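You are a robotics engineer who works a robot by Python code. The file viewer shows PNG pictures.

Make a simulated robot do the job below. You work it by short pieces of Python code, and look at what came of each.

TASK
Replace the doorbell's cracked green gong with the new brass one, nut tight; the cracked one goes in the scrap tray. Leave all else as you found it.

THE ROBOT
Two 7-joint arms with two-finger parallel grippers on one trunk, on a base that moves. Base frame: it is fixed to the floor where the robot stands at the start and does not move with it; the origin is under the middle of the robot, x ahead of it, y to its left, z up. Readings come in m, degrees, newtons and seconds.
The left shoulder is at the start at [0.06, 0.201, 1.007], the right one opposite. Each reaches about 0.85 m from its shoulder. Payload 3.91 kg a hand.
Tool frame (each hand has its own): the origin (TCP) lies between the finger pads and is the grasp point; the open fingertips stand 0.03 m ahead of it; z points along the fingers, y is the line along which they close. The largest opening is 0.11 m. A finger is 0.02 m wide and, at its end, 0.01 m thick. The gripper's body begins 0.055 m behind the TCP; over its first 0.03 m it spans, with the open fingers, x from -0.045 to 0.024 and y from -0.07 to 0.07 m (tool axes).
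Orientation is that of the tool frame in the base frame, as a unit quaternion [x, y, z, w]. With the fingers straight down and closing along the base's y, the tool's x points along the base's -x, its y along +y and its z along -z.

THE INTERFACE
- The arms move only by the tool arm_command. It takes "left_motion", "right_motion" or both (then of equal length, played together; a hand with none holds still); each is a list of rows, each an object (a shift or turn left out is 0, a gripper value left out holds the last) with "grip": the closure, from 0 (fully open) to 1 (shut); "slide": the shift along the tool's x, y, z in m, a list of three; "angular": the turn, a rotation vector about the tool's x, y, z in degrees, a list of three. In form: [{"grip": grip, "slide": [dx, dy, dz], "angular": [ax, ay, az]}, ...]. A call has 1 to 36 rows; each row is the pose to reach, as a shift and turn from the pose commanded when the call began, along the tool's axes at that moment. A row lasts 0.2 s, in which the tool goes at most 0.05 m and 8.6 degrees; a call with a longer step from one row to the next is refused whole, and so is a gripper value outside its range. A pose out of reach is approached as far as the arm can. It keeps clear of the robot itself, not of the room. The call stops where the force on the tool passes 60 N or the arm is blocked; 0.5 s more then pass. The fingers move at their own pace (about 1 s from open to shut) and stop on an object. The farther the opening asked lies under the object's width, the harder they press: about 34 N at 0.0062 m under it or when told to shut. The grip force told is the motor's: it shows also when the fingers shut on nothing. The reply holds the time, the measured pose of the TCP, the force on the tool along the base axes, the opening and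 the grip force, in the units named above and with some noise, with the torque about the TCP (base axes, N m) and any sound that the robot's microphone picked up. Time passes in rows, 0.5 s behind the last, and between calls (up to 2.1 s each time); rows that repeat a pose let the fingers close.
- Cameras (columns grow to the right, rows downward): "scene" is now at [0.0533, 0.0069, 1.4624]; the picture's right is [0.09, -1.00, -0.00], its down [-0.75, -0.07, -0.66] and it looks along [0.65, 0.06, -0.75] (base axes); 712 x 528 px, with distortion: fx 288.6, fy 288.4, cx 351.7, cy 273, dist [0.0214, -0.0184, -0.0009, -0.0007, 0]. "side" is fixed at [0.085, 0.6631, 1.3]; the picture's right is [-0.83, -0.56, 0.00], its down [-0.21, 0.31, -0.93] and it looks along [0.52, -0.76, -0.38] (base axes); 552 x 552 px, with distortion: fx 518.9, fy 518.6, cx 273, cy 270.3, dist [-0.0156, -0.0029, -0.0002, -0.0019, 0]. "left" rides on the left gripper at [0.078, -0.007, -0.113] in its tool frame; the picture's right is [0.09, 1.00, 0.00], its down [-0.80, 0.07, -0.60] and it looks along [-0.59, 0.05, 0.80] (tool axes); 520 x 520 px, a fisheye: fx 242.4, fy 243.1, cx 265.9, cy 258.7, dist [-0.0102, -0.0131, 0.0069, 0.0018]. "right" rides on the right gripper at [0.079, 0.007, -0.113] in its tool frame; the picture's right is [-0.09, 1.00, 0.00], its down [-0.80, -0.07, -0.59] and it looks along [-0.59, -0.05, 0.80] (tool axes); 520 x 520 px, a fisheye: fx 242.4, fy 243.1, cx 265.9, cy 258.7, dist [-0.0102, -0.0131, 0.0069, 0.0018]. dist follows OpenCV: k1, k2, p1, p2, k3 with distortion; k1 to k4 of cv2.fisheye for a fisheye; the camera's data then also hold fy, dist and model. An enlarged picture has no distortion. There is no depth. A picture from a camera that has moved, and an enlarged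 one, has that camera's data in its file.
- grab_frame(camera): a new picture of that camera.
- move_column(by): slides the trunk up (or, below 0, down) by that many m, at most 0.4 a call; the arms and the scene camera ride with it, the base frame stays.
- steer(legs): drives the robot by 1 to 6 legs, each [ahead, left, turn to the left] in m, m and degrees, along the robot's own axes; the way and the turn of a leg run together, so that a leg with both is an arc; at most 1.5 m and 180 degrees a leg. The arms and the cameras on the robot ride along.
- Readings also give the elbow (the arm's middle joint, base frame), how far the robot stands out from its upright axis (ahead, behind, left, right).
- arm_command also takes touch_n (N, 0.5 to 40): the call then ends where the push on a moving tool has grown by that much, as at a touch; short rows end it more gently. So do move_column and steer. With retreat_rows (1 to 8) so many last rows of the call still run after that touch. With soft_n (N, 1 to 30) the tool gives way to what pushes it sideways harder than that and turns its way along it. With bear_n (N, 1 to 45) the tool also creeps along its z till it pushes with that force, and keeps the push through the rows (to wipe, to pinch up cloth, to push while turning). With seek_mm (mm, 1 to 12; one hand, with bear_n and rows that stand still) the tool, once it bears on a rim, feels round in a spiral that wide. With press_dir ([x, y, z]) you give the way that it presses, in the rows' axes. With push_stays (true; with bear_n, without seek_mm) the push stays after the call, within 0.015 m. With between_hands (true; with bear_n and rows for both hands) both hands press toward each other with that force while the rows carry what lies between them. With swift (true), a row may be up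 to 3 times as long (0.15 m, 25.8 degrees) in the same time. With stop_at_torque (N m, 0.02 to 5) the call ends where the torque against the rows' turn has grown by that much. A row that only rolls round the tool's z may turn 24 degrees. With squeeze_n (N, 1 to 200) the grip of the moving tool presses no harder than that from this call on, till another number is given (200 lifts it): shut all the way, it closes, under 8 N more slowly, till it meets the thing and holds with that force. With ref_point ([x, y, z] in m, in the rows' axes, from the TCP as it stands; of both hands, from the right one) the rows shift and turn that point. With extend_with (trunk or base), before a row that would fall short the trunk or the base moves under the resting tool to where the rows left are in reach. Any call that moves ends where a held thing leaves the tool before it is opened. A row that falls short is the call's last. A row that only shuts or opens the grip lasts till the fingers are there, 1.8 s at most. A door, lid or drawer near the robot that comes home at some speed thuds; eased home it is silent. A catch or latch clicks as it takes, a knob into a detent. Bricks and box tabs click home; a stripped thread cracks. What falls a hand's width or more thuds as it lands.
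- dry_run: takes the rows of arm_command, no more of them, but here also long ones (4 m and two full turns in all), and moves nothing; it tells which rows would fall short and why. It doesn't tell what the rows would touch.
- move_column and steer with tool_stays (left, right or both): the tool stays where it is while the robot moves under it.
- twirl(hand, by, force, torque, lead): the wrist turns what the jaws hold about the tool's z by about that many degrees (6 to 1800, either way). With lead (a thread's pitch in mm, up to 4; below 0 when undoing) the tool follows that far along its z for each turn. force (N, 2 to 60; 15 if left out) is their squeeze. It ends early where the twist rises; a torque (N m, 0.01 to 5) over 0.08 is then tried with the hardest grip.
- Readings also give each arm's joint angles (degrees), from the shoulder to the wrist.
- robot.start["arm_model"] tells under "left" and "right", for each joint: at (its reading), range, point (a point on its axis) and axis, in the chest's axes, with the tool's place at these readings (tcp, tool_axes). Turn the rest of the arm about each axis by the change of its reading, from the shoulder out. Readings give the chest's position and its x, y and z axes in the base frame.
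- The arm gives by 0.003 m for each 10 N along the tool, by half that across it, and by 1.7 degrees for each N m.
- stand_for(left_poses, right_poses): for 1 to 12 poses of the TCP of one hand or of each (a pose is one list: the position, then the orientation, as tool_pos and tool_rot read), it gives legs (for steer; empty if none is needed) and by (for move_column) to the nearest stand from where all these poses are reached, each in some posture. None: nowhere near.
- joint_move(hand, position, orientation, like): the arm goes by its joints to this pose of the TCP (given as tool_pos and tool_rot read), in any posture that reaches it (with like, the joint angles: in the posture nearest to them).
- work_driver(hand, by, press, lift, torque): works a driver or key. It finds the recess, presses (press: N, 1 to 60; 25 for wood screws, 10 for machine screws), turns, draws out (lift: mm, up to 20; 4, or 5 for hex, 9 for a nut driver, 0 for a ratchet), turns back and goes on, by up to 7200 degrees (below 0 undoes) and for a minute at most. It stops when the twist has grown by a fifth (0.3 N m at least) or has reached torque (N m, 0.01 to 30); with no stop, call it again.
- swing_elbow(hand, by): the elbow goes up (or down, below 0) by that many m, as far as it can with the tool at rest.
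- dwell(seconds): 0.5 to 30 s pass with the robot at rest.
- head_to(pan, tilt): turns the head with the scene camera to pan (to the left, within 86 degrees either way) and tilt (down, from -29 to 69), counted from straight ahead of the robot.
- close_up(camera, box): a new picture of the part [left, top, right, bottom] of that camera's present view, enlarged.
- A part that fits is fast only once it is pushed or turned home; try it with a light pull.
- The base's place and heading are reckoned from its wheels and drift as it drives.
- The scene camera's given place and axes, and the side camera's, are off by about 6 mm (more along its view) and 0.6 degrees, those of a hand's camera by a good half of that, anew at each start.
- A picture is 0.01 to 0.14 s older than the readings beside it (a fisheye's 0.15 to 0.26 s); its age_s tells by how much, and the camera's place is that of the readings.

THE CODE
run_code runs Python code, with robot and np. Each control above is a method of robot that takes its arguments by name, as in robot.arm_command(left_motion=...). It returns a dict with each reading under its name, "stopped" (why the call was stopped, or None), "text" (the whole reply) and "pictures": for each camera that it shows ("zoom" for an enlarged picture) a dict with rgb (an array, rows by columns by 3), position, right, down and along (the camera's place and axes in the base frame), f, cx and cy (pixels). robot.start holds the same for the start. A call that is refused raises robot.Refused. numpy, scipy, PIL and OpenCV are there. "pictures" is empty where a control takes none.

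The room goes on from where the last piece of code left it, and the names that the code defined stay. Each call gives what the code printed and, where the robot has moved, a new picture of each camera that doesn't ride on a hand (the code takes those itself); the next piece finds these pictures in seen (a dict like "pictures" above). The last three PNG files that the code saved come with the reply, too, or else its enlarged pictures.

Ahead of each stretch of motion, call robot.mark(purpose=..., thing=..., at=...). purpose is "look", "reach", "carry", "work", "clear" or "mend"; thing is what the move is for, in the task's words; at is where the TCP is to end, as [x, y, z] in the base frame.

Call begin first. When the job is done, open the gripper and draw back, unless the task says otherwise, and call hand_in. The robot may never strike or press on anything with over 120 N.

Request:
begin()

```text
The code runs in /workdir/runs/start0.
time_s: 0.0
left_tool_pos: [0.3777, 0.0131, 1.0897]
left_tool_rot: [0.0, 1.0, 0.001, -0.001]
left_contact_force: [0.1, 0.6, 0.6]
left_wrist_torque: [0.0, 0.01, 0.02]
left_width: 0.11
left_gripper_force: 0.0
left_joint angles: [-42.0, 21.9, -1.3, 88.3, -14.7, 83.5, 44.2]
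left_elbow: [0.1542, 0.2324, 1.3316]
right_tool_pos: [0.3537, -0.2712, 1.124]
right_tool_rot: [0.0, 1.0, 0.0, -0.001]
right_contact_force: [1.0, 0.4, 0.5]
right_wrist_torque: [-0.03, 0.01, 0.03]
right_width: 0.1098
right_gripper_force: 0.1
right_joint angles: [10.8, -2.9, 18.7, 94.6, -18.9, 90.9, 8.0]
right_elbow: [0.0457, -0.3151, 1.3238]
trunk travel left (down, up): [-0.451, 0.139]
robot x, y, heading: [0.0018, -0.0033, -0.3]
stands out: [0.43, 0.287, 0.3, 0.38]
chest position: [0.0013, -0.0005, 1.007]
chest axes: [[1.0, 0.0, -0.0012], [0.0, 1.0, 0.0006], [0.0012, -0.0006, 1.0]]
head pan, tilt: [5.4, 48.9]
at 0 s; pictures: scene, side
```

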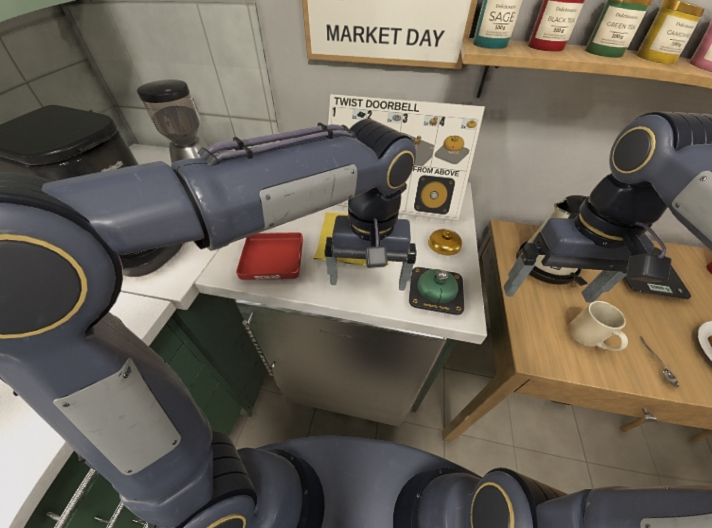

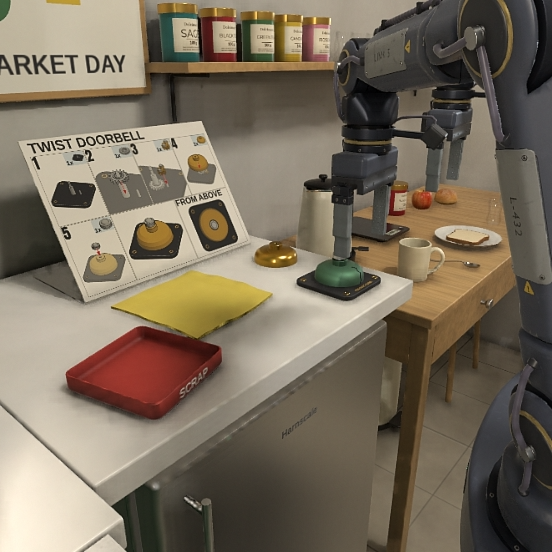

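```python
from PIL import Image
import cv2
print(robot.start.keys())
print(robot.start['arm_model'])
a=robot.close_up(camera='side',box=[10,110,260,310])
b=robot.close_up(camera='side',box=[240,210,400,320])
c=robot.close_up(camera='scene',box=[395,215,485,325])
for k,v in a['pictures']['zoom'].items():
    print(k, v if k!='rgb' else v.shape)
```

```text
dict_keys(['stopped', 'text', 'time_s', 'left_tool_pos', 'left_tool_rot', 'left_contact_force', 'left_wrist_torque', 'left_width', 'left_gripper_force', 'left_joint angles', 'left_elbow', 'right_tool_pos', 'right_tool_rot', 'right_contact_force', 'right_wrist_torque', 'right_width', 'right_gripper_force', 'right_joint angles', 'right_elbow', 'trunk travel left (down, up)', 'robot x, y, heading', 'stands out', 'chest position', 'chest axes', 'head pan, tilt', 'pictures', 'arm_model'])
{'left': {'at': [-42.03, 21.9, -1.26, 88.27, -14.68, 83.45, 44.24], 'range': [[-129.0, 129.0], [-84.0, 118.0], [-147.0, 147.0], [2.0, 152.0], [-164.0, 164.0], [-115.0, 115.0], [-172.0, 172.0]], 'point': [[0.059, 0.1467, -0.151], [0.0588, 0.202, 0.0002], [0.0868, 0.2105, 0.0973], [0.152, 0.2304, 0.3238], [0.2231, 0.1612, 0.3126], [0.3741, 0.0141, 0.2887], [0.3742, 0.0141, 0.2187]], 'axis': [[-0.0011, 0.3434, 0.9392], [0.6699, 0.6976, -0.2543], [-0.2759, -0.0841, -0.9575], [0.6546, 0.713, -0.2512], [-0.7119, 0.6932, 0.1127], [0.6977, 0.7164, 0.0006], [-0.0014, 0.0005, 1.0]], 'slides': [False, False, False, False, False, False, False], 'tcp': [0.3744, 0.014, 0.0837], 'tool_axes': [[-1.0, 0.0, -0.0014], [0.0, 1.0, -0.0005], [0.0014, -0.0005, -1.0]]}, 'right': {'at': [10.8, -2.87, 18.72, 94.59, -18.92, 90.92, 8.04], 'range': [[-129.0, 129.0], [-84.0, 118.0], [-147.0, 147.0], [2.0, 152.0], [-164.0, 164.0], [-115.0, 115.0], [-172.0, 172.0]], 'point':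 [[0.059, -0.1457, -0.1508], [0.0588, -0.2008, 0.0004], [0.0537, -0.2346, 0.0959], [0.0418, -0.3134, 0.3187], [0.1406, -0.2995, 0.3204], [0.3507, -0.2698, 0.3241], [0.3508, -0.2699, 0.2541]], 'axis': [[0.0011, 0.3424, -0.9396], [0.1869, 0.9229, 0.3365], [-0.0503, -0.3331, 0.9416], [-0.1378, 0.936, 0.3238], [0.9901, 0.1397, 0.0173], [-0.1397, 0.9902, -0.0005], [0.0014, -0.0003, -1.0]], 'slides': [False, False, False, False, False, False, False], 'tcp': [0.351, -0.2699, 0.1191], 'tool_axes': [[-1.0, 0.0001, -0.0014], [0.0001, 1.0, -0.0003], [0.0014, -0.0003, -1.0]]}}
position [0.085  0.6631 1.3   ]
right [-0.8254 -0.5645  0.    ]
down [-0.2133  0.3119 -0.9259]
along [ 0.5227 -0.7642 -0.3779]
f 1142.5
cx 580.5
cy 409.3
age_s 0.022
rgb (552, 552, 3)
at 0 s; pictures: 002_zoom.png, 003_zoom.png, 004_zoom.png
```

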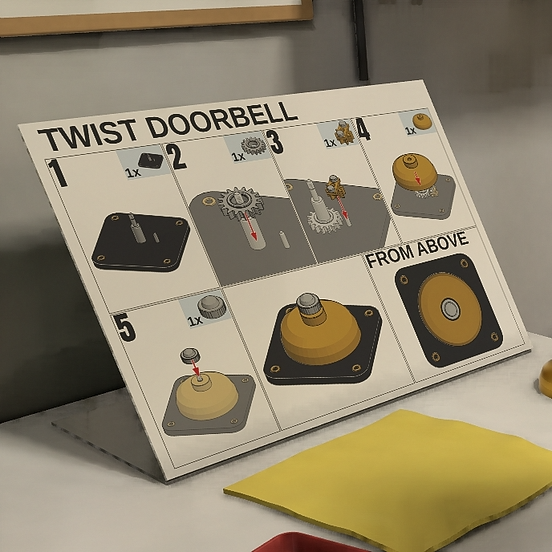

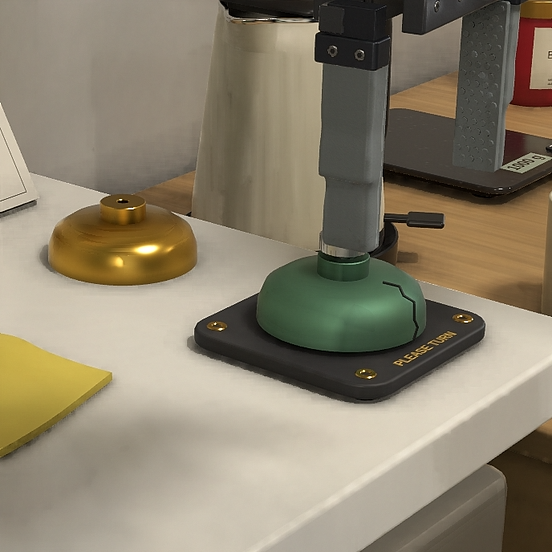

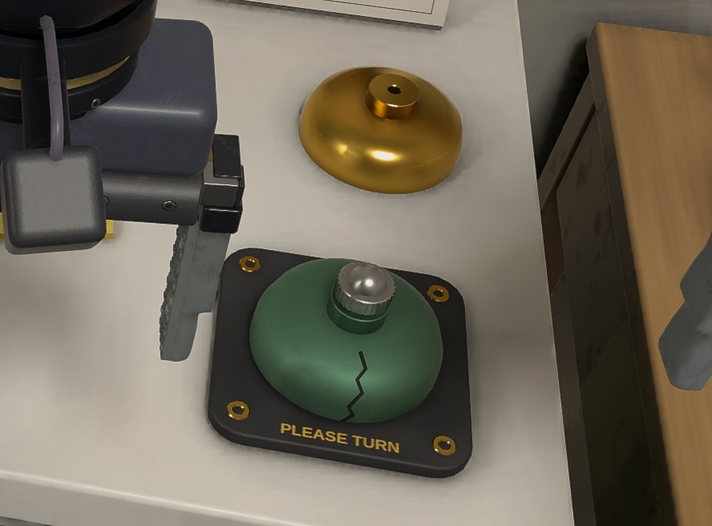

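```python
import os
def save(p,name,scale=1):
    im=Image.fromarray(p['rgb'] if isinstance(p,dict) else p)
    if scale!=1: im=im.resize((int(im.width*scale),int(im.height*scale)),Image.LANCZOS)
    im.save(name)
z1=robot.close_up(camera='side',box=[30,135,130,235])['pictures']['zoom']
z2=robot.close_up(camera='side',box=[125,120,225,220])['pictures']['zoom']
z3=robot.close_up(camera='side',box=[55,205,155,305])['pictures']['zoom']
z4=robot.close_up(camera='side',box=[125,175,245,295])['pictures']['zoom']
save(np.vstack([np.hstack([z1['rgb'],z2['rgb']]),np.hstack([z3['rgb'],z4['rgb']])]),'sheet.png')
L=robot.grab_frame(camera='left')['pictures']['left']
Rr=robot.grab_frame(camera='right')['pictures']['right']
save(np.hstack([L['rgb'],Rr['rgb']]),'hands.png',1.5)
print({k:v for k,v in L.items() if k!='rgb'})
print({k:v for k,v in robot.start['pictures']['scene'].items() if k!='rgb'})
```

```text
{'position': array([0.3001, 0.0061, 1.202 ]), 'right': array([-8.94e-02,  9.96e-01,  7.00e-04]), 'down': array([0.8011, 0.0715, 0.5943]), 'along': array([ 0.5918,  0.0537, -0.8043]), 'f': 242.4, 'cx': 265.9, 'cy': 258.7, 'fy': 243.1, 'dist': array([-0.0102, -0.0131,  0.0069,  0.0018]), 'model': 'fisheye', 'age_s': 0.245}
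{'position': array([0.0533, 0.0069, 1.4624]), 'right': array([ 9.430e-02, -9.955e-01, -7.000e-04]), 'down': array([-0.7506, -0.0707, -0.6569]), 'along': array([ 0.654 ,  0.0625, -0.7539]), 'f': 288.6, 'cx': 351.7, 'cy': 273.0, 'fy': 288.4, 'dist': array([ 0.0214, -0.0184, -0.0009, -0.0007,  0.    ]), 'model': 'radial', 'age_s': 0.027}
at 0 s; pictures: sheet.png, hands.png
```

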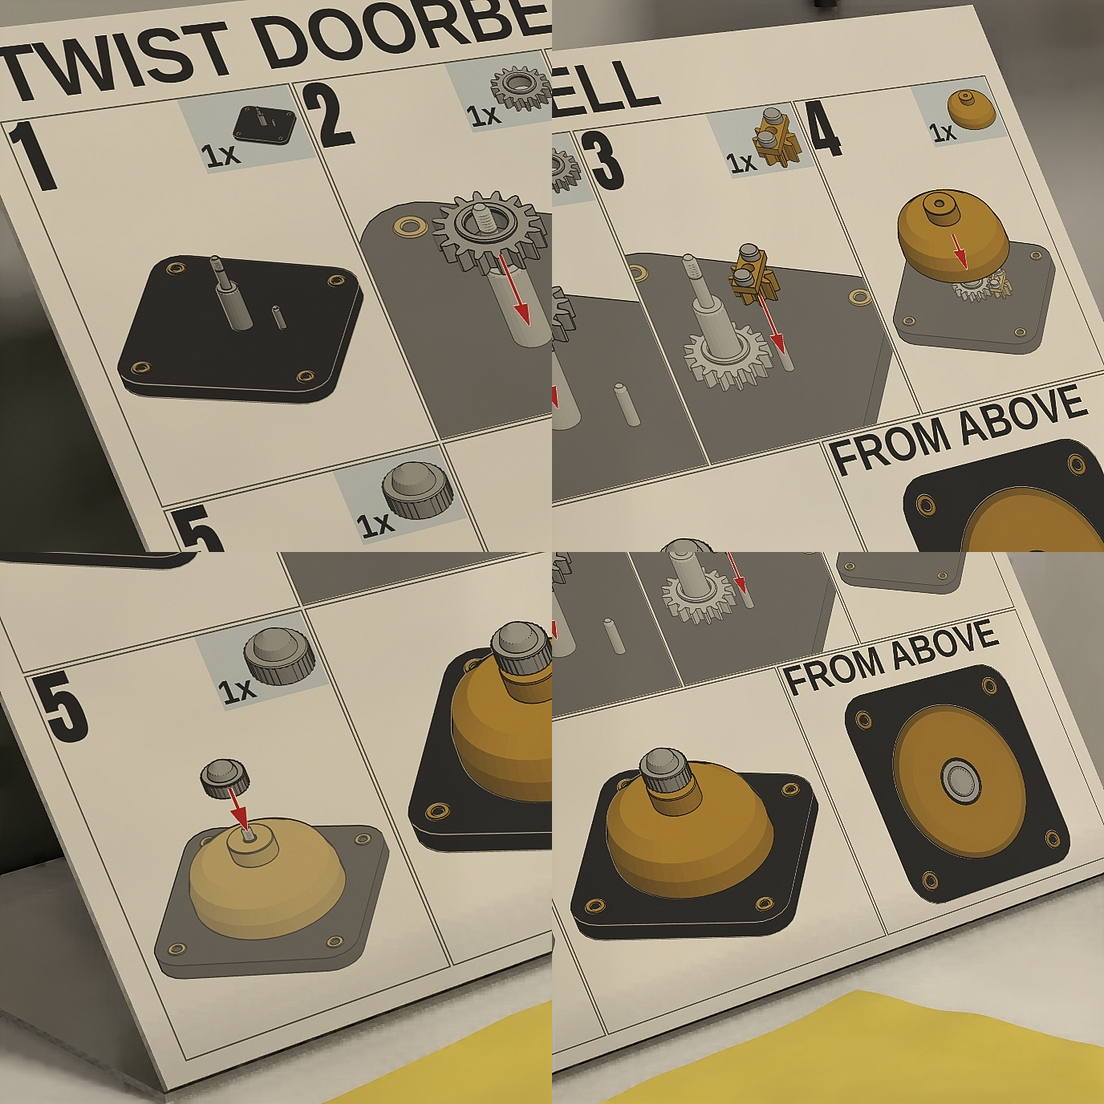

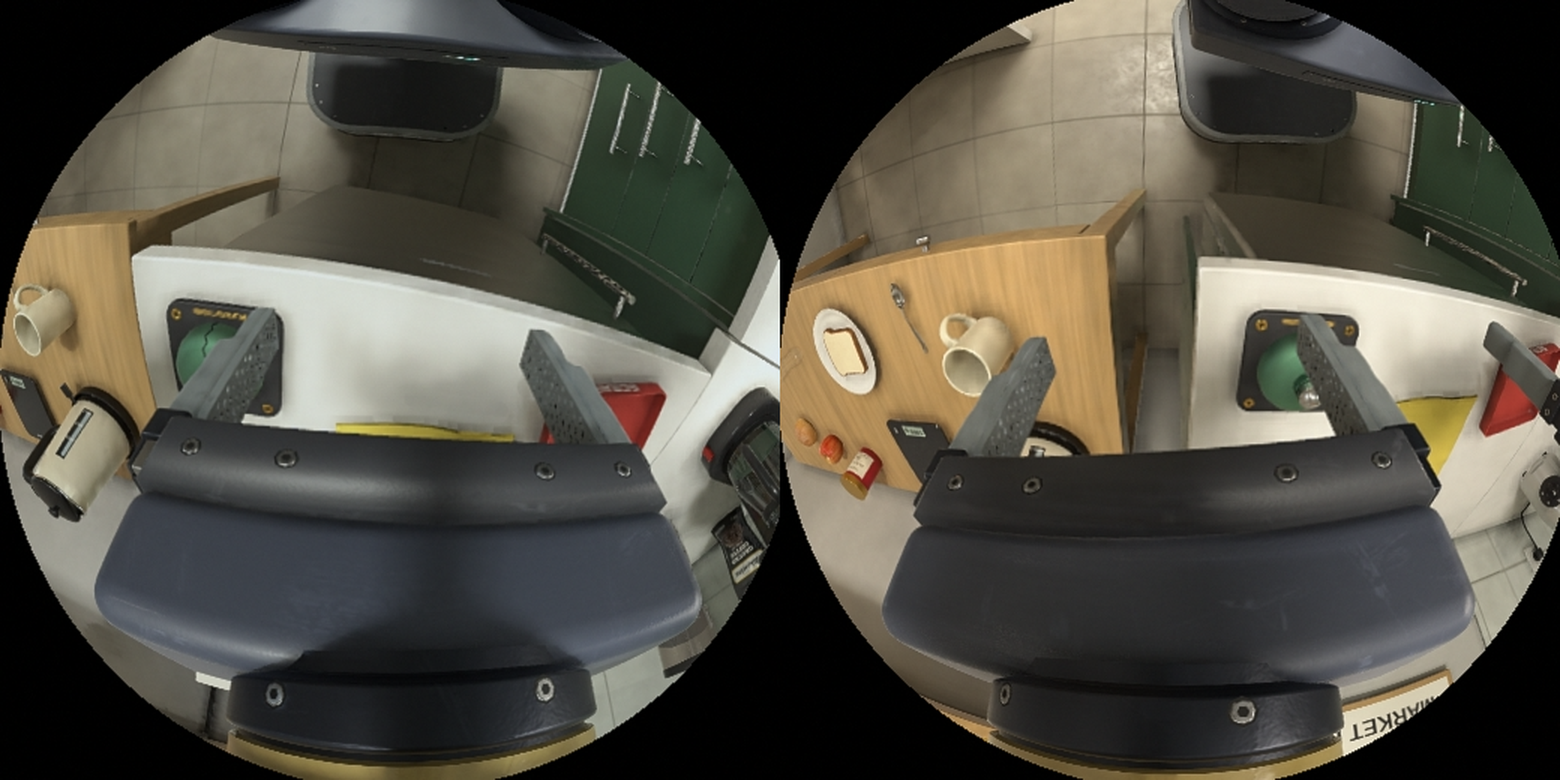

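```python
from scipy.spatial.transform import Rotation as Ro
from scipy.optimize import least_squares
def ray(p,u,v):
    f=p['f']; fy=p.get('fy',f)
    K=np.array([[f,0,p['cx']],[0,fy,p['cy']],[0,0,1.]])
    pt=np.array([[[u,v]]],float)
    m=p.get('model')
    if m=='fisheye': n=cv2.fisheye.undistortPoints(pt,K,np.array(p['dist']))[0,0]
    elif m=='radial': n=cv2.undistortPoints(pt,K,np.array(p['dist']))[0,0]
    else: n=np.array([(u-p['cx'])/f,(v-p['cy'])/fy])
    d=n[0]*np.array(p['right'])+n[1]*np.array(p['down'])+np.array(p['along'])
    return np.array(p['position'],float),d/np.linalg.norm(d)
def proj(p,X):
    X=np.atleast_2d(np.array(X,float))-np.array(p['position'])
    c=np.stack([X@np.array(p['right']),X@np.array(p['down']),X@np.array(p['along'])],1)
    f=p['f']; fy=p.get('fy',f)
    K=np.array([[f,0,p['cx']],[0,fy,p['cy']],[0,0,1.]])
    m=p.get('model')
    if m=='fisheye': return cv2.fisheye.projectPoints(c[None],np.zeros(3),np.zeros(3),K,np.array(p['dist']))[0][0]
    if m=='radial': return cv2.projectPoints(c,np.zeros(3),np.zeros(3),K,np.array(p['dist']))[0][:,0]
    return np.stack([c[:,0]/c[:,2]*f+p['cx'],c[:,1]/c[:,2]*fy+p['cy']],1)
def tri(*obs):
    A=np.zeros((3,3));b=np.zeros(3);rs=[]
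    for p,u,v in obs:
        o,d=ray(p,u,v);M=np.eye(3)-np.outer(d,d);A+=M;b+=M@o;rs.append((o,M))
    X=np.linalg.solve(A,b)
    return X.round(4),[round(float(np.linalg.norm(M@(X-o))),4) for o,M in rs]
def onz(p,u,v,z):
    o,d=ray(p,u,v);return (o+d*(z-o[2])/d[2]).round(4)
def zoom(cam,box): return robot.close_up(camera=cam,box=[int(round(x)) for x in box])['pictures']['zoom']
zs=b['pictures']['zoom']; zc=c['pictures']['zoom']
print('rivet FL',tri((zs,215.5,326),(zc,249,264)))
print('rivet NL',tri((zs,366,373.5),(zc,238,410)))
print('rivet NR',tri((zs,464.5,318.5),(zc,444,445)))
print('brass hole',tri((zs,122,200),(zc,394.5,89.5)))
zr=zoom('right',[295,190,395,290]); zl=zoom('left',[100,190,200,290])
save(np.hstack([zl['rgb'],zr['rgb']]),'hands.png',1.5)
zt=zoom('scene',[225,200,355,300]); zt2=zoom('side',[55,250,285,430])
save(zt,'a.png');save(zt2,'b.png')
```

```text
rivet FL (array([ 0.5499, -0.1129,  0.9146]), [0.0025, 0.0025])
rivet NL (array([ 0.4531, -0.1023,  0.9152]), [0.0029, 0.0029])
rivet NR (array([ 0.4414, -0.1983,  0.9154]), [0.0031, 0.0031])
brass hole (array([ 0.6683, -0.1966,  0.9403]), [0.0021, 0.0021])
at 0 s; pictures: hands.png, a.png, b.png
```

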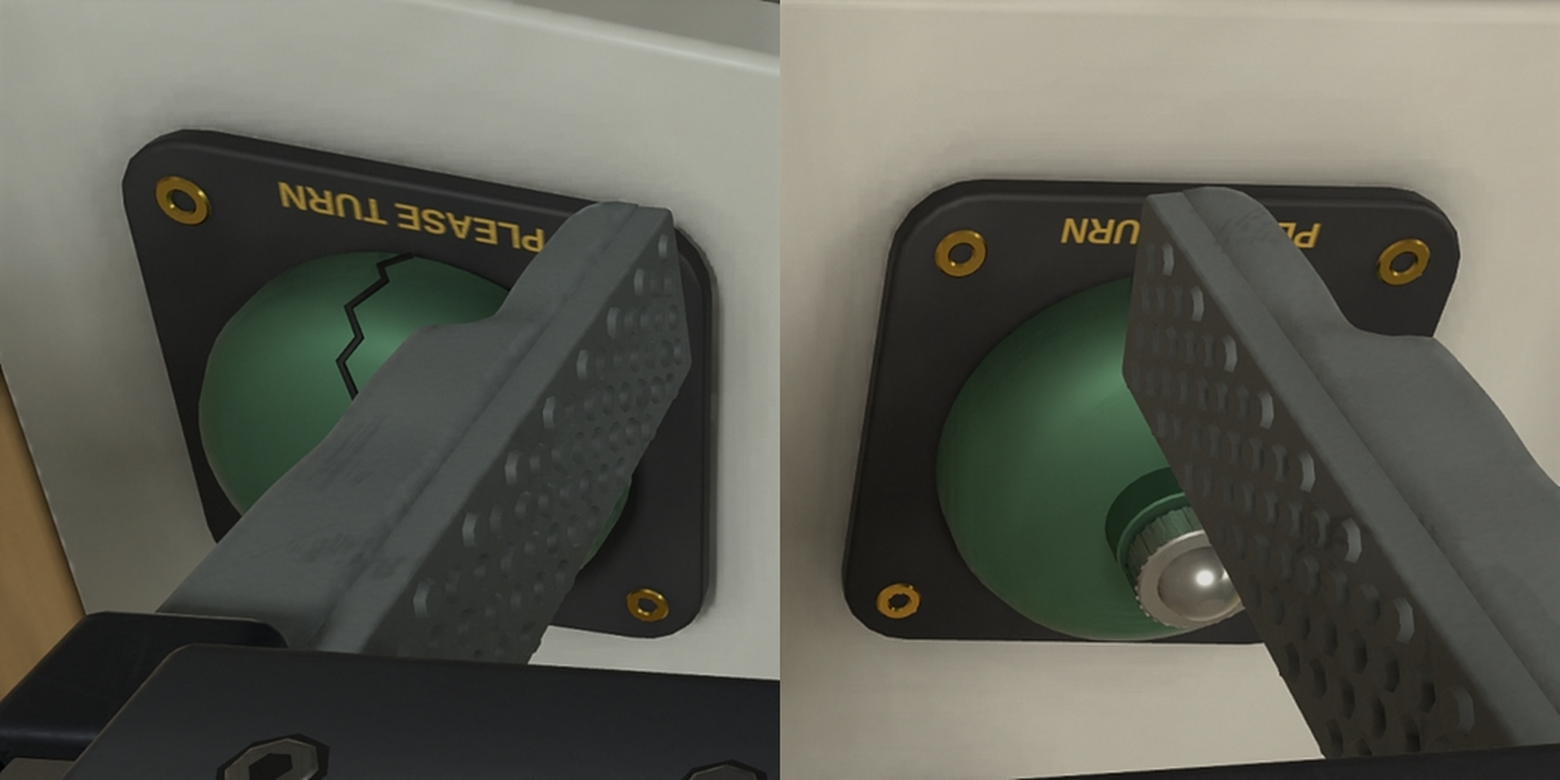

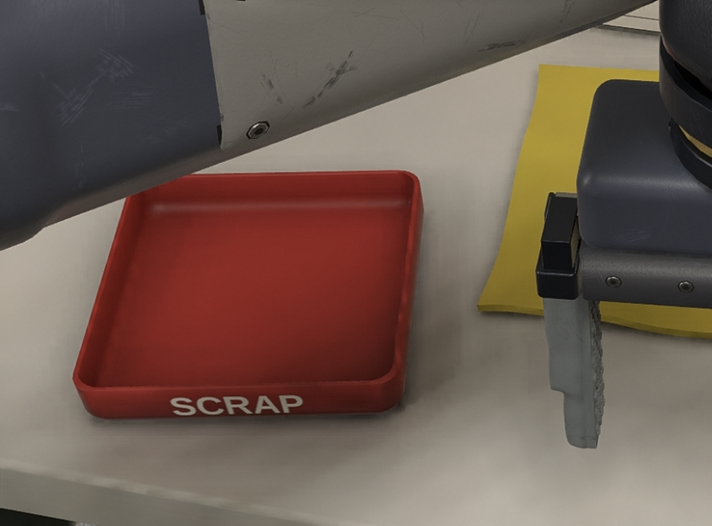

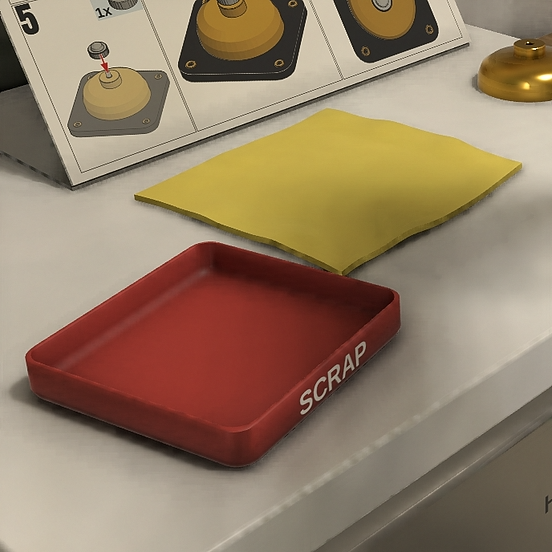

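```python
def h(u,v,off=0,s=1.5): return ((u-off+0.5)/s-0.5,(v+0.5)/s-0.5)
print('NR hands',tri((zl,*h(182,200)),(zr,*h(960,253,780))))
print('NR all',tri((zl,*h(182,200)),(zr,*h(960,253,780)),(zs,464.5,318.5),(zc,444,445)))
print('NL',tri((zr,*h(1403,261,780)),(zs,366,373.5),(zc,238,410)))
print('FL',tri((zl,*h(647,604)),(zs,215.5,326),(zc,249,264)))
print('FR',tri((zr,*h(898,600,780)),(zc,438,293)))
for z in (0.91,0.915):
    print(z,'L',onz(zl,*h(182,200),z),onz(zl,*h(647,604),z))
    print(z,'R',onz(zr,*h(960,253,780),z),onz(zr,*h(1403,261,780),z),onz(zr,*h(898,600,780),z))
    print(z,'sc',[onz(zc,u,v,z) for u,v in [(444,445),(238,410),(438,293),(249,264)]])
print('nut top',tri((zr,*h(1194,579,780)),(zc,366,283)))
print('tray corners')
for (u,v),(u2,v2) in [((414,174),(207,243)),((400,380),(399,292)),((79,385),(234,432))]:
    print(tri((zt,u,v),(zt2,u2,v2)))
print('S',tri((zt,182,406),(zt2,307,401)))
print('cloth',tri((zt,478,309),(zt2,342,274)),tri((zt,539,65),(zt2,135,196)))
z1=zoom('scene',[420,260,460,300]);z2=zoom('side',[320,240,360,280]);z3=zoom('side',[248,228,302,282]);z4=zoom('scene',[420,220,470,260])
save(np.hstack([z2['rgb'],z3['rgb']]),'a.png');save(np.hstack([z1['rgb'],z4['rgb']]),'b.png')
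```

```text
NR hands (array([ 0.4392, -0.1975,  0.9193]), [0.0002, 0.0002])
NR all (array([ 0.4405, -0.1977,  0.9167]), [0.0014, 0.0008, 0.0033, 0.0031])
NL (array([ 0.4513, -0.1001,  0.9173]), [0.0013, 0.003, 0.0034])
FL (array([ 0.5503, -0.1128,  0.9148]), [0.0009, 0.003, 0.0021])
FR (array([ 0.538 , -0.2082,  0.9185]), [0.0005, 0.0005])
0.91 L [ 0.4435 -0.2042  0.91  ] [ 0.5557 -0.1147  0.91  ]
0.91 R [ 0.4442 -0.1955  0.91  ] [ 0.455 -0.095  0.91 ] [ 0.5444 -0.2068  0.91  ]
0.91 sc [array([ 0.4491, -0.2007,  0.91  ]), array([ 0.4606, -0.1034,  0.91  ]), array([ 0.5463, -0.2116,  0.91  ]), array([ 0.5575, -0.114 ,  0.91  ])]
0.915 L [ 0.4411 -0.2006  0.915 ] [ 0.5513 -0.1127  0.915 ]
0.915 R [ 0.4416 -0.1966  0.915 ] [ 0.4523 -0.0976  0.915 ] [ 0.5403 -0.2076  0.915 ]
0.915 sc [array([ 0.4455, -0.1988,  0.915 ]), array([ 0.4569, -0.1024,  0.915 ]), array([ 0.5418, -0.2096,  0.915 ]), array([ 0.553 , -0.1129,  0.915 ])]
nut top (array([ 0.4947, -0.1547,  0.9708]), [0.0003, 0.0003])
tray corners
(array([0.6441, 0.2033, 0.9281]), [0.0042, 0.0042])
(array([0.5048, 0.181 , 0.9265]), [0.0025, 0.0025])
(array([0.4869, 0.3289, 0.9267]), [0.0031, 0.0031])
S (array([0.4849, 0.2813, 0.9181]), [0.0037, 0.0037])
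cloth (array([0.5717, 0.1583, 0.9066]), [0.003, 0.003]) (array([0.7708, 0.158 , 0.907 ]), [0.0037, 0.0037])
at 0 s; pictures: a.png, b.png
```

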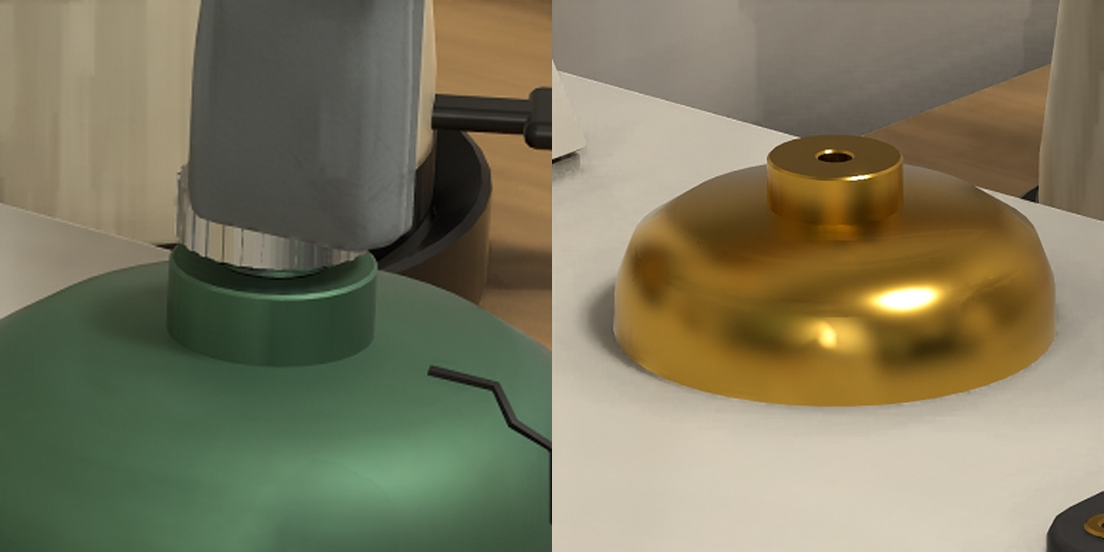

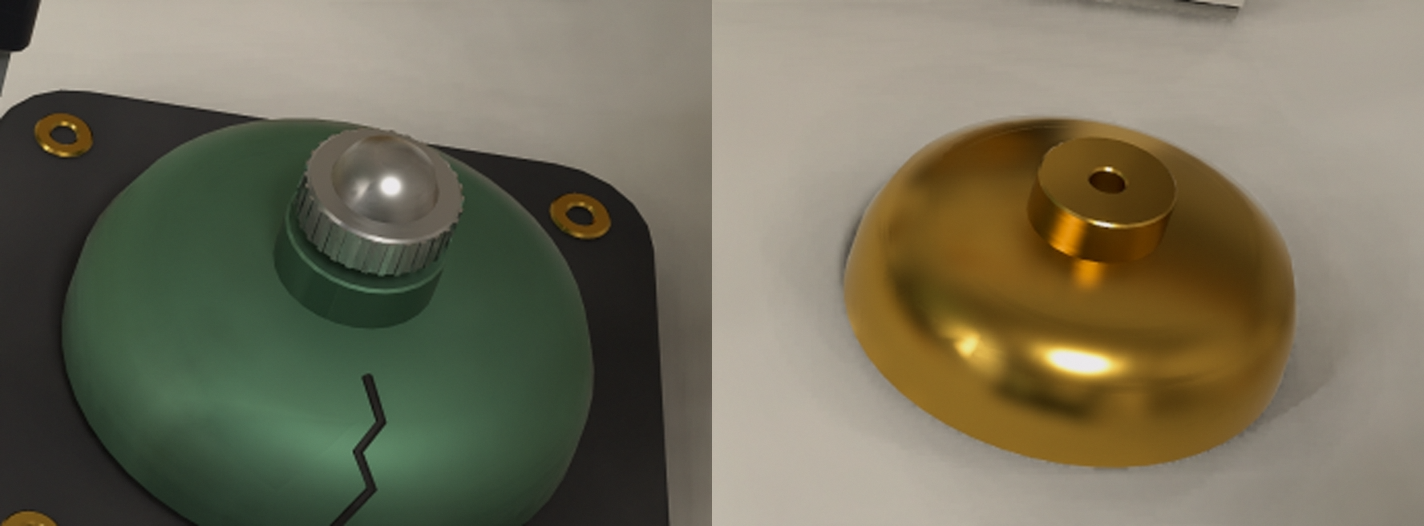

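```python
def qdown(yaw): return list((Ro.from_euler('z',yaw,degrees=True)*Ro.from_quat([0,1,0,0])).as_quat())
lp=[[0.495,-0.155,0.975]+qdown(-20),[0.495,-0.155,1.04]+qdown(-20),[0.667,-0.196,0.96]+qdown(-20),[0.667,-0.196,1.03]+qdown(-20),[0.565,0.265,0.965]+qdown(0)]
rp=[[0.495,-0.155,0.988]+qdown(0),[0.42,-0.40,1.08]+qdown(0)]
r=robot.stand_for(left_poses=lp,right_poses=rp);print(r)
S=robot.start['pictures']['scene'];D=robot.start['pictures']['side']
print('counter front',onz(S,487,336,0.905),onz(S,197,284,0.905),onz(S,472,185,0.905))
print('table leg foot',onz(S,447,440,0),'fridge foot',onz(S,402,425,0.02),onz(S,284,399,0.02))
print('table corner',tri((S,516,373),(D,432,322)))
print('base front',[ (z,onz(L,*h(400,139),z),onz(L,*h(310,100),z),onz(L,*h(500,100),z)) for z in (0.1,0.2,0.3)])
print('base front R',[ (z,onz(Rr,*h(1260,143,780),z),onz(Rr,*h(1176,90,780),z)) for z in (0.1,0.2,0.3)])
print('kettle',tri((S,572,199),(D,323,177)))
print('sheet corners',tri((S,485,106),(D,205,121)),tri((S,331,94),(D,19,141)),tri((S,459,221),(D,249,243)))
```

```text
{'stopped': None, 'text': 'legs: [[0.075, -0.075, 0.0], [0.0, 0.0, -30.0]]\nby: 0.0', 'legs': [[0.075, -0.075, 0.0], [0.0, 0.0, -30.0]], 'by': 0.0, 'pictures': {}}
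counter front [ 0.3853 -0.2529  0.905 ] [0.465  0.4296 0.905 ] [ 0.9787 -0.3241  0.905 ]
table leg foot [ 0.3785 -0.3879  0.    ] fridge foot [ 0.4155 -0.187   0.02  ] [0.4765 0.3734 0.02  ]
table corner (array([ 0.3682, -0.3658,  0.7669]), [0.0024, 0.0024])
base front [(0.1, array([0.2425, 0.0043, 0.1   ]), array([ 0.1257, -0.262 ,  0.1   ]), array([0.0723, 0.2747, 0.1   ])), (0.2, array([0.2477, 0.0044, 0.2   ]), array([ 0.1415, -0.2377,  0.2   ]), array([0.093 , 0.2504, 0.2   ])), (0.3, array([0.253 , 0.0046, 0.3   ]), array([ 0.1573, -0.2133,  0.3   ]), array([0.1136, 0.226 , 0.3   ]))]
base front R [(0.1, array([ 0.2355, -0.0217,  0.1   ]), array([ 0.0543, -0.2549,  0.1   ])), (0.2, array([ 0.239 , -0.0431,  0.2   ]), array([ 0.0737, -0.2558,  0.2   ])), (0.3, array([ 0.2425, -0.0645,  0.3   ]), array([ 0.0931, -0.2568,  0.3   ]))]
kettle (array([ 0.7242, -0.4911,  1.0258]), [0.0059, 0.0059])
sheet corners (array([ 0.9092, -0.263 ,  1.1721]), [0.0045, 0.0045]) (array([0.9722, 0.1527, 1.1704]), [0.0029, 0.0029]) (array([ 0.7796, -0.2525,  0.9009]), [0.0005, 0.0005])
at 0 s; pictures: scene, side
```

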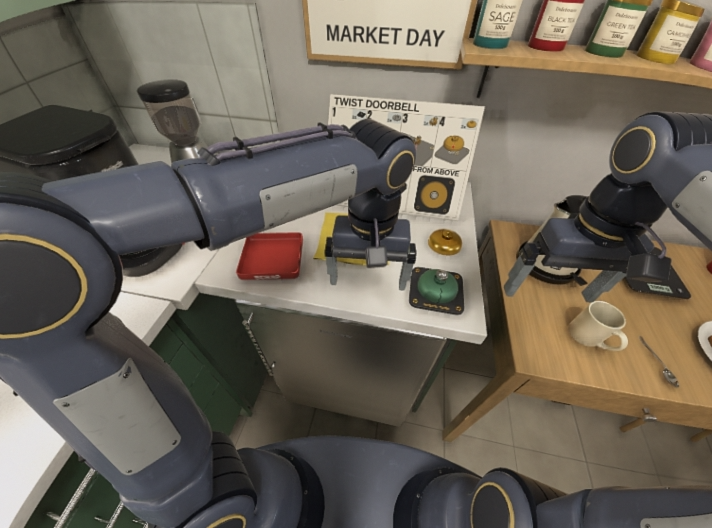

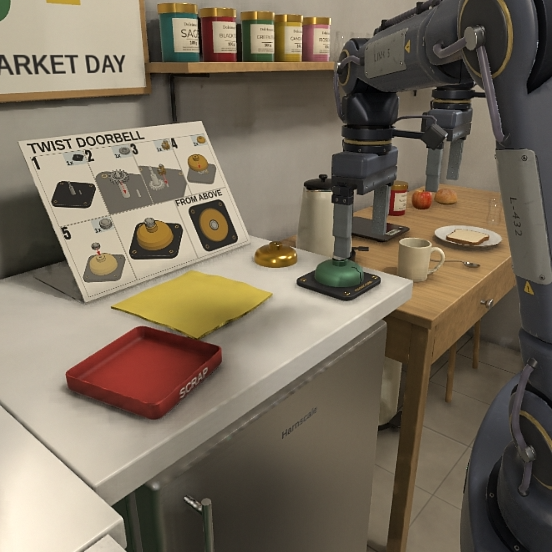

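```python
robot.mark(purpose='reach',thing='doorbell nut',at=[0.495,-0.155,0.99])
st=robot.steer(legs=[[0.07,-0.155,-10]],tool_stays='both')
print(st['text'])
```

```text
time_s: 4.1
left_tool_pos: [0.3775, 0.0107, 1.0894]
left_tool_rot: [-0.003, 1.0, 0.003, -0.002]
left_contact_force: [-0.4, 0.3, -0.3]
left_wrist_torque: [0.0, 0.02, 0.01]
left_width: 0.11
left_gripper_force: 0.1
left_joint angles: [-30.5, -12.0, -9.7, 111.4, -20.8, 88.3, 33.3]
left_elbow: [0.1147, 0.1761, 1.3053]
right_tool_pos: [0.3536, -0.2735, 1.1245]
right_tool_rot: [-0.004, 1.0, -0.001, -0.002]
right_contact_force: [-0.1, 0.4, -0.1]
right_wrist_torque: [-0.03, 0.03, 0.0]
right_width: 0.1098
right_gripper_force: 0.0
right_joint angles: [-12.4, 10.6, 37.2, 96.2, -19.1, 91.4, 42.2]
right_elbow: [0.1238, -0.4887, 1.3244]
trunk travel left (down, up): [-0.451, 0.139]
robot x, y, heading: [0.0556, -0.1622, -9.7]
stands out: [0.365, 0.287, 0.422, 0.377]
chest position: [0.0584, -0.1633, 1.0066]
chest axes: [[0.9856, -0.1688, -0.0008], [0.1688, 0.9856, -0.0005], [0.0009, 0.0003, 1.0]]
head pan, tilt: [5.4, 48.9]
at 4 s; pictures: scene, side
```

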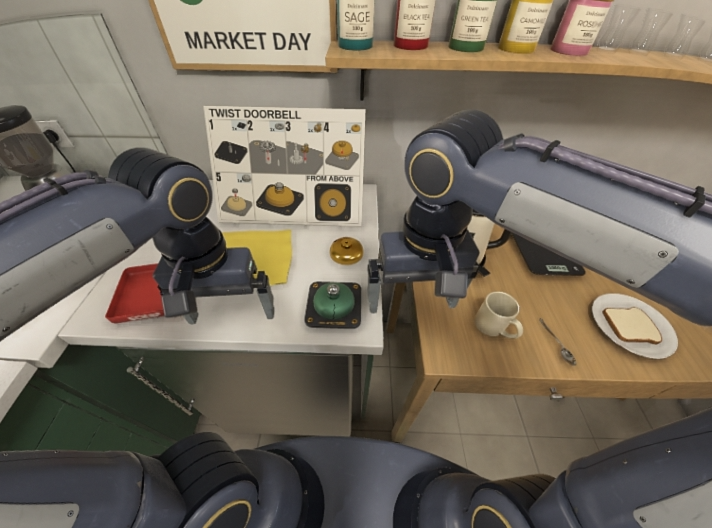

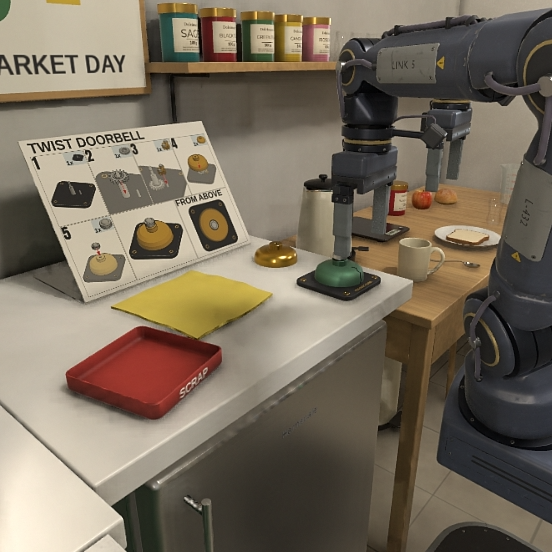

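```python
def frame(cam): return robot.grab_frame(camera=cam)['pictures'][cam]
def zat(cam,X,half):
    p=frame(cam);u,v=proj(p,X)[0]
    hx=half*(712/528 if cam=='scene' else 1)
    return zoom(cam,[u-hx,v-half,u+hx,v+half])
zc2=zat('scene',[0.495,-0.155,0.93],34)
zb2=zat('scene',[0.667,-0.196,0.925],20)
zl2=zat('left',[0.495,-0.155,0.92],50);zr2=zat('right',[0.495,-0.155,0.92],50)
save(np.hstack([zc2['rgb'],zb2['rgb']]),'a.png');save(np.hstack([zl2['rgb'],zr2['rgb']]),'hands.png',1.5)
zsh=zoom('scene',[200,100,370,230]);save(zsh,'b.png',1.6)
EY={'NR':[0.4405,-0.1977,0.917],'NL':[0.4513,-0.1005,0.917],'FL':[0.549,-0.112,0.917],'FR':[0.538,-0.2085,0.917]}
def eyelets(p,EY=EY,tol=0.008):
    im=p['rgb'].astype(int)
    m=((im[...,0]-im[...,2]>35)&(im[...,0]>im[...,1])).astype(np.uint8)
    m=cv2.morphologyEx(m,cv2.MORPH_CLOSE,np.ones((3,3),np.uint8))
    cs,_=cv2.findContours(m,cv2.RETR_EXTERNAL,cv2.CHAIN_APPROX_NONE)
    out={}
    for k,X in EY.items():
        uv=proj(p,X)[0];s=p['f']/np.linalg.norm(np.array(X)-p['position'])
        for cc in cs:
            if len(cc)<15: continue
            hull=cv2.convexHull(cc);M=cv2.moments(hull)
            if M['m00']<1: continue
            cxy=np.array([M['m10'],M['m01']])/M['m00']
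            (_,_),rad=cv2.minEnclosingCircle(cc)
            if np.linalg.norm(cxy-uv)<tol*s and 0.004<rad/s<0.0068:
                out[k]=(cxy.round(1),round(rad/s,4))
    return out
for n,p in dict(zc=zc,zs=zs,zl=zl,zr=zr,zc2=zc2,zl2=zl2,zr2=zr2).items():
    e=eyelets(p);print(n,{k:(list(v[0]),v[1],list(onz(p,*v[0],0.917)[:2])) for k,v in e.items()})
```

```text
zc {'NR': ([np.float64(443.9), np.float64(445.1)], np.float64(0.0063), [np.float64(0.444), np.float64(-0.198)]), 'NL': ([np.float64(237.8), np.float64(410.0)], np.float64(0.0058), [np.float64(0.4554), np.float64(-0.1019)]), 'FL': ([np.float64(249.4), np.float64(263.7)], np.float64(0.0058), [np.float64(0.5514), np.float64(-0.1127)]), 'FR': ([np.float64(437.8), np.float64(293.1)], np.float64(0.006), [np.float64(0.5399), np.float64(-0.2087)])}
zs {'NR': ([np.float64(462.7), np.float64(318.0)], np.float64(0.0055), [np.float64(0.4369), np.float64(-0.1912)]), 'NL': ([np.float64(365.6), np.float64(373.5)], np.float64(0.0055), [np.float64(0.4477), np.float64(-0.0956)]), 'FL': ([np.float64(216.4), np.float64(325.6)], np.float64(0.0052), [np.float64(0.543), np.float64(-0.1057)])}
zl {'FL': ([np.float64(431.3), np.float64(403.0)], np.float64(0.0063), [np.float64(0.5499), np.float64(-0.1118)])}
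zr {'NR': ([np.float64(120.3), np.float64(168.4)], np.float64(0.0062), [np.float64(0.4405), np.float64(-0.1969)]), 'FR': ([np.float64(78.6), np.float64(400.4)], np.float64(0.0059), [np.float64(0.539), np.float64(-0.208)])}
zc2 {'NR': ([np.float64(515.1), np.float64(428.7)], np.float64(0.0056), [np.float64(0.4435), np.float64(-0.1971)]), 'NL': ([np.float64(172.6), np.float64(417.7)], np.float64(0.0057), [np.float64(0.4544), np.float64(-0.1005)]), 'FL': ([np.float64(212.0), np.float64(150.2)], np.float64(0.0057), [np.float64(0.5509), np.float64(-0.1109)]), 'FR': ([np.float64(523.4), np.float64(159.6)], np.float64(0.0056), [np.float64(0.5399), np.float64(-0.2076)])}
zl2 {'FL': ([np.float64(443.0), np.float64(383.0)], np.float64(0.0064), [np.float64(0.5486), np.float64(-0.1111)])}
zr2 {'NR': ([np.float64(121.8), np.float64(127.7)], np.float64(0.0062), [np.float64(0.4388), np.float64(-0.1965)]), 'FR': ([np.float64(78.3), np.float64(360.9)], np.float64(0.0059), [np.float64(0.5367), np.float64(-0.2071)])}
at 4 s; pictures: a.png, hands.png, b.png
```

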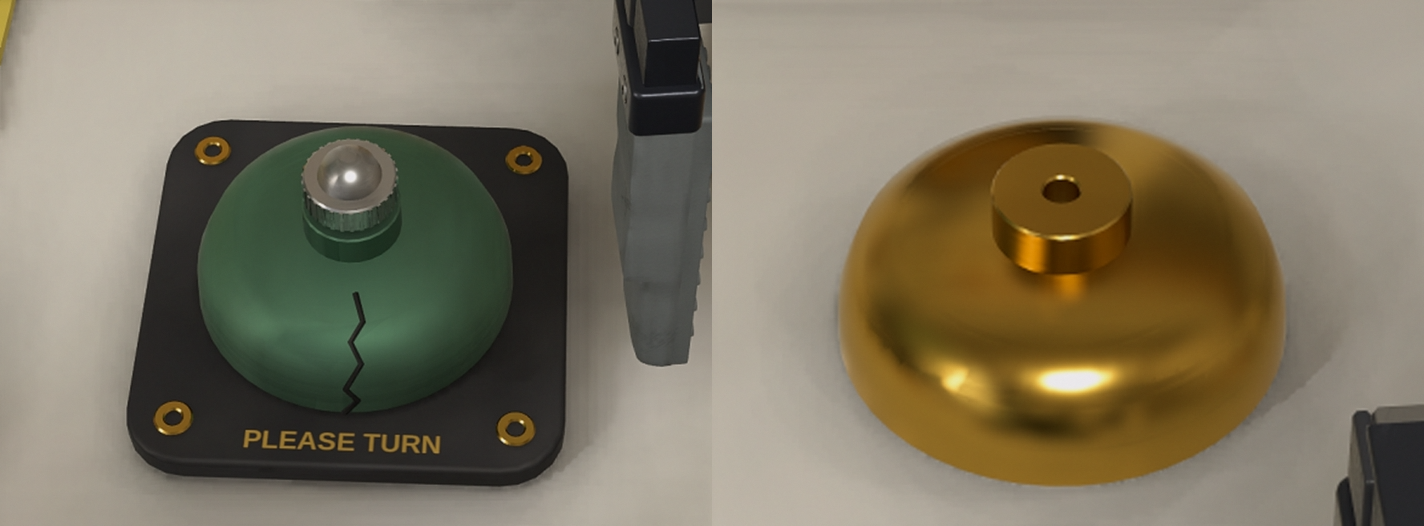

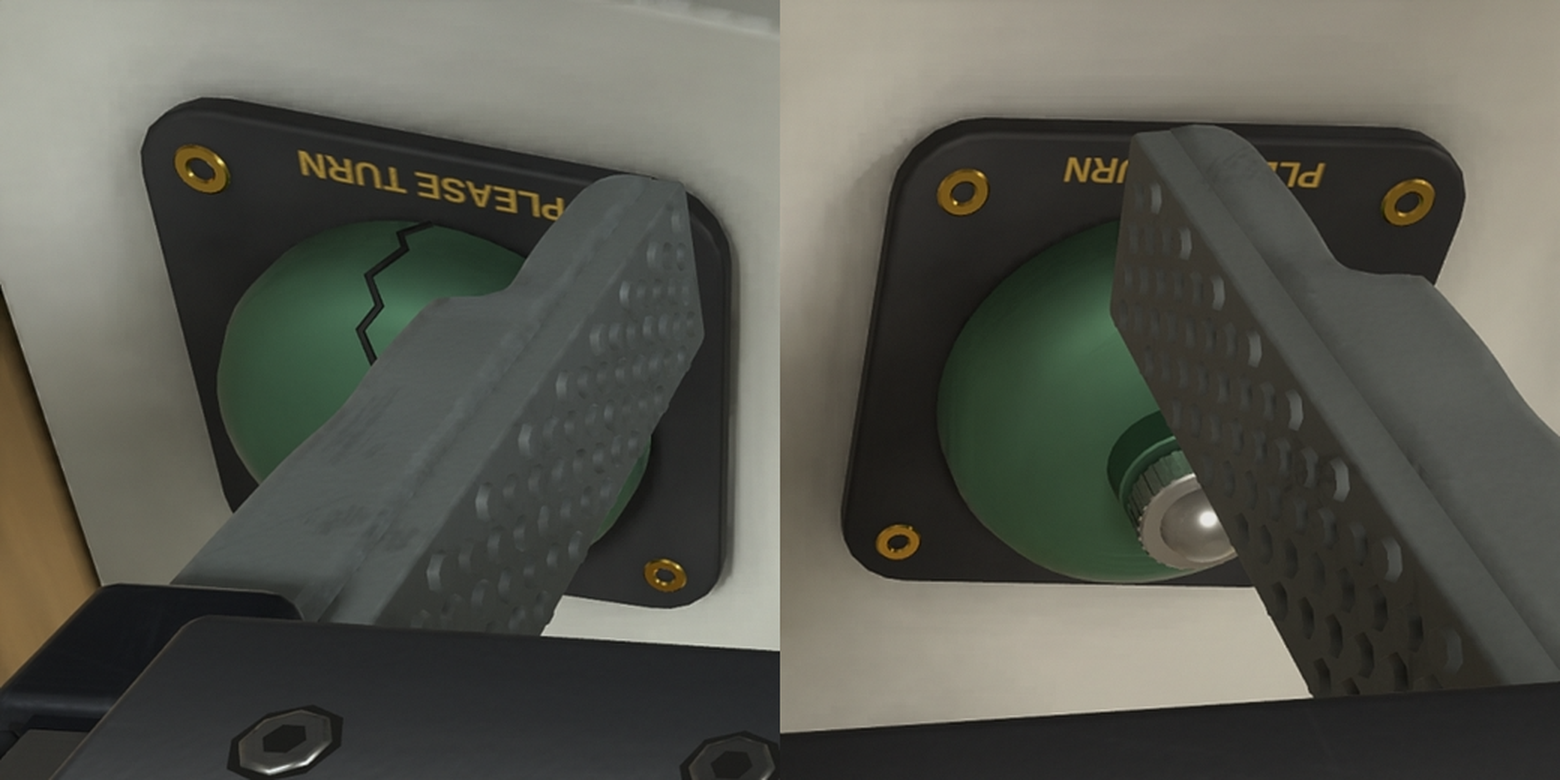

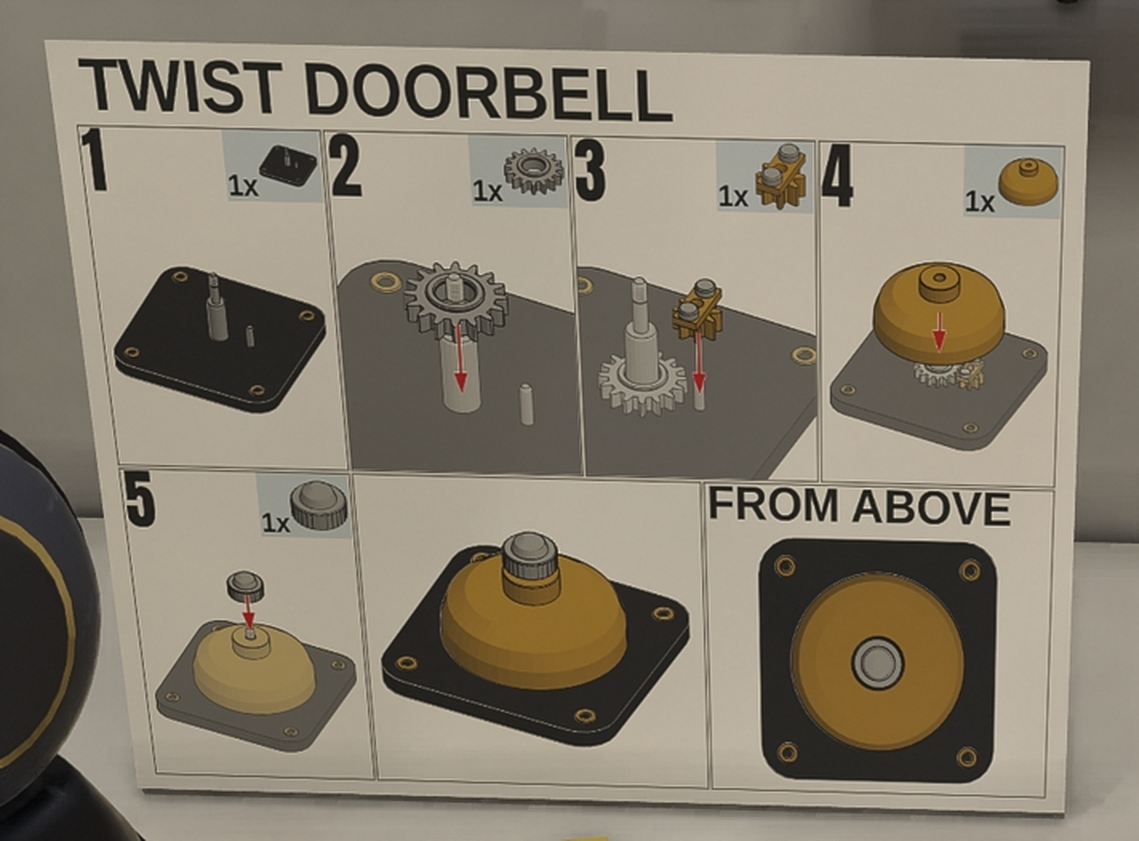

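```python
np.set_printoptions(precision=4,suppress=True,legacy='1.25')
from scipy.spatial.transform import Slerp
g=robot.grab_frame(camera='right');print(g.keys())
ST={'last':st}
def pose(hand,s=None):
    s=s or ST['last'];return np.array(s[hand+'_tool_pos']),Ro.from_quat(s[hand+'_tool_rot'])
CMD={h_:pose(h_) for h_ in ('left','right')}
GR={'left':0.0,'right':0.0}
def Rd(yaw): return Ro.from_quat(qdown(yaw))
def gw(w): return float(np.clip(1-w/0.11,0,1))
def path(p0,pts,blend=0.03):
    P=[np.array(p0,float)]+[np.array(p,float) for p in pts];out=[P[0]]
    for i in range(1,len(P)-1):
        a,b_,c_=P[i-1],P[i],P[i+1]
        r1=min(blend,np.linalg.norm(a-b_)*0.5);r2=min(blend,np.linalg.norm(c_-b_)*0.5)
        s=b_+(a-b_)/np.linalg.norm(a-b_)*r1;e=b_+(c_-b_)/np.linalg.norm(c_-b_)*r2
        for t in np.linspace(0,1,12): out.append((1-t)**2*s+2*t*(1-t)*b_+t*t*e)
    out.append(P[-1]);out=np.array(out)
    s=np.r_[0,np.cumsum(np.linalg.norm(np.diff(out,axis=0),axis=1))]
    return out,s
def ease(n):
    t=(np.arange(n)+0.5)/n;v=np.minimum(1,np.minimum(t,1-t)/0.25);return np.cumsum(v)/v.sum()
def need(hand,pts,R=None,step=0.03,blend=0.03,**k):
    p0,R0=CMD[hand];o,s=path(p0,pts,blend)
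    ang=0 if R is None else np.degrees((R0.inv()*R).magnitude())
    return int(max(2,np.ceil(max(s[-1]/step,ang/7.5)/0.75)))
def plan(hand,pts,R=None,w=None,n=None,step=0.03,blend=0.03,rot=(0,1),gr=(0,0.7)):
    p0,R0=CMD[hand];R=R0 if R is None else R
    n=n or need(hand,pts,R,step,blend);o,s=path(p0,pts,blend);rv=(R0.inv()*R).as_rotvec(degrees=True);rows=[]
    for e in ease(n):
        p=np.array([np.interp(e*s[-1],s,o[:,k]) for k in range(3)])
        row={'slide':[float(x) for x in R0.inv().apply(p-p0)],'angular':[float(x) for x in rv*np.clip((e-rot[0])/(rot[1]-rot[0]),0,1)]}
        if w is not None: row['grip']=float(GR[hand]+(gw(w)-GR[hand])*np.clip((e-gr[0])/(gr[1]-gr[0]),0,1))
        rows.append(row)
    return rows,(np.array(pts[-1],float),R)
def brief(r,hands=('left','right')):
    print('t',r['time_s'],'stopped:',r['stopped'])
    for h_ in hands:
        p,R=pose(h_,r);e=(R*Rd(0).inv()).as_euler('ZYX',degrees=True)
        print(' ',h_,p,'ypr',e.round(2),'F',r[h_+'_contact_force'],'T',r[h_+'_wrist_torque'],'w',r[h_+'_width'],'gf',r[h_+'_gripper_force'],'q',r[h_+'_joint angles'])
    for l in r['text'].split('\n'):
        if not l.startswith(('left_','right_','time_s','trunk travel','robot x','stands out','chest','head pan')): print('  |',l)
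def run(plans,**kw):
    r=robot.arm_command(**{h_+'_motion':v[0] for h_,v in plans.items()},**kw);ST['last']=r
    for h_,v in plans.items():
        CMD[h_]=v[1] if not r['stopped'] and 'bear_n' not in kw and 'soft_n' not in kw else pose(h_)
        gs=[x['grip'] for x in v[0] if 'grip' in x]
        if gs: GR[h_]=gs[-1]
    brief(r,list(plans));return r
def go(hand,pts,R=None,w=None,opts={},**k): return run({hand:plan(hand,pts,R,w,**k)},**opts)
pl=plan('right',[[0.494,-0.154,1.07],[0.494,-0.154,1.025]],Rd(0),w=0.046)
print(robot.dry_run(right_motion=pl[0])['text'])
robot.mark(purpose='reach',thing='doorbell nut',at=[0.494,-0.154,0.99])
r=run({'right':pl})
zr3=zat('right',[0.494,-0.154,0.96],55);fr3=frame('right');r3=r
zs3=zat('side',[0.494,-0.154,0.98],35)
save(np.hstack([fr3['rgb'],zr3['rgb']]),'hands.png',1.5);save(zs3,'a.png')
```

```text
dict_keys(['stopped', 'text', 'taken', 'pictures'])
every row is in reach
t 7.3 stopped: None
  right [ 0.4937 -0.1546  1.0257] ypr [-0.23  0.23 -0.23] F [0.5, -0.4, 0.3] T [0.01, 0.01, -0.01] w 0.045 gf 0.0 q [-25.0, 45.4, 31.6, 74.8, -34.5, 84.1, 51.7]
  | right joints allow a turn about the tool's z of: [180.0, -240.0]
at 7 s; pictures: scene, side, hands.png, a.png
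```

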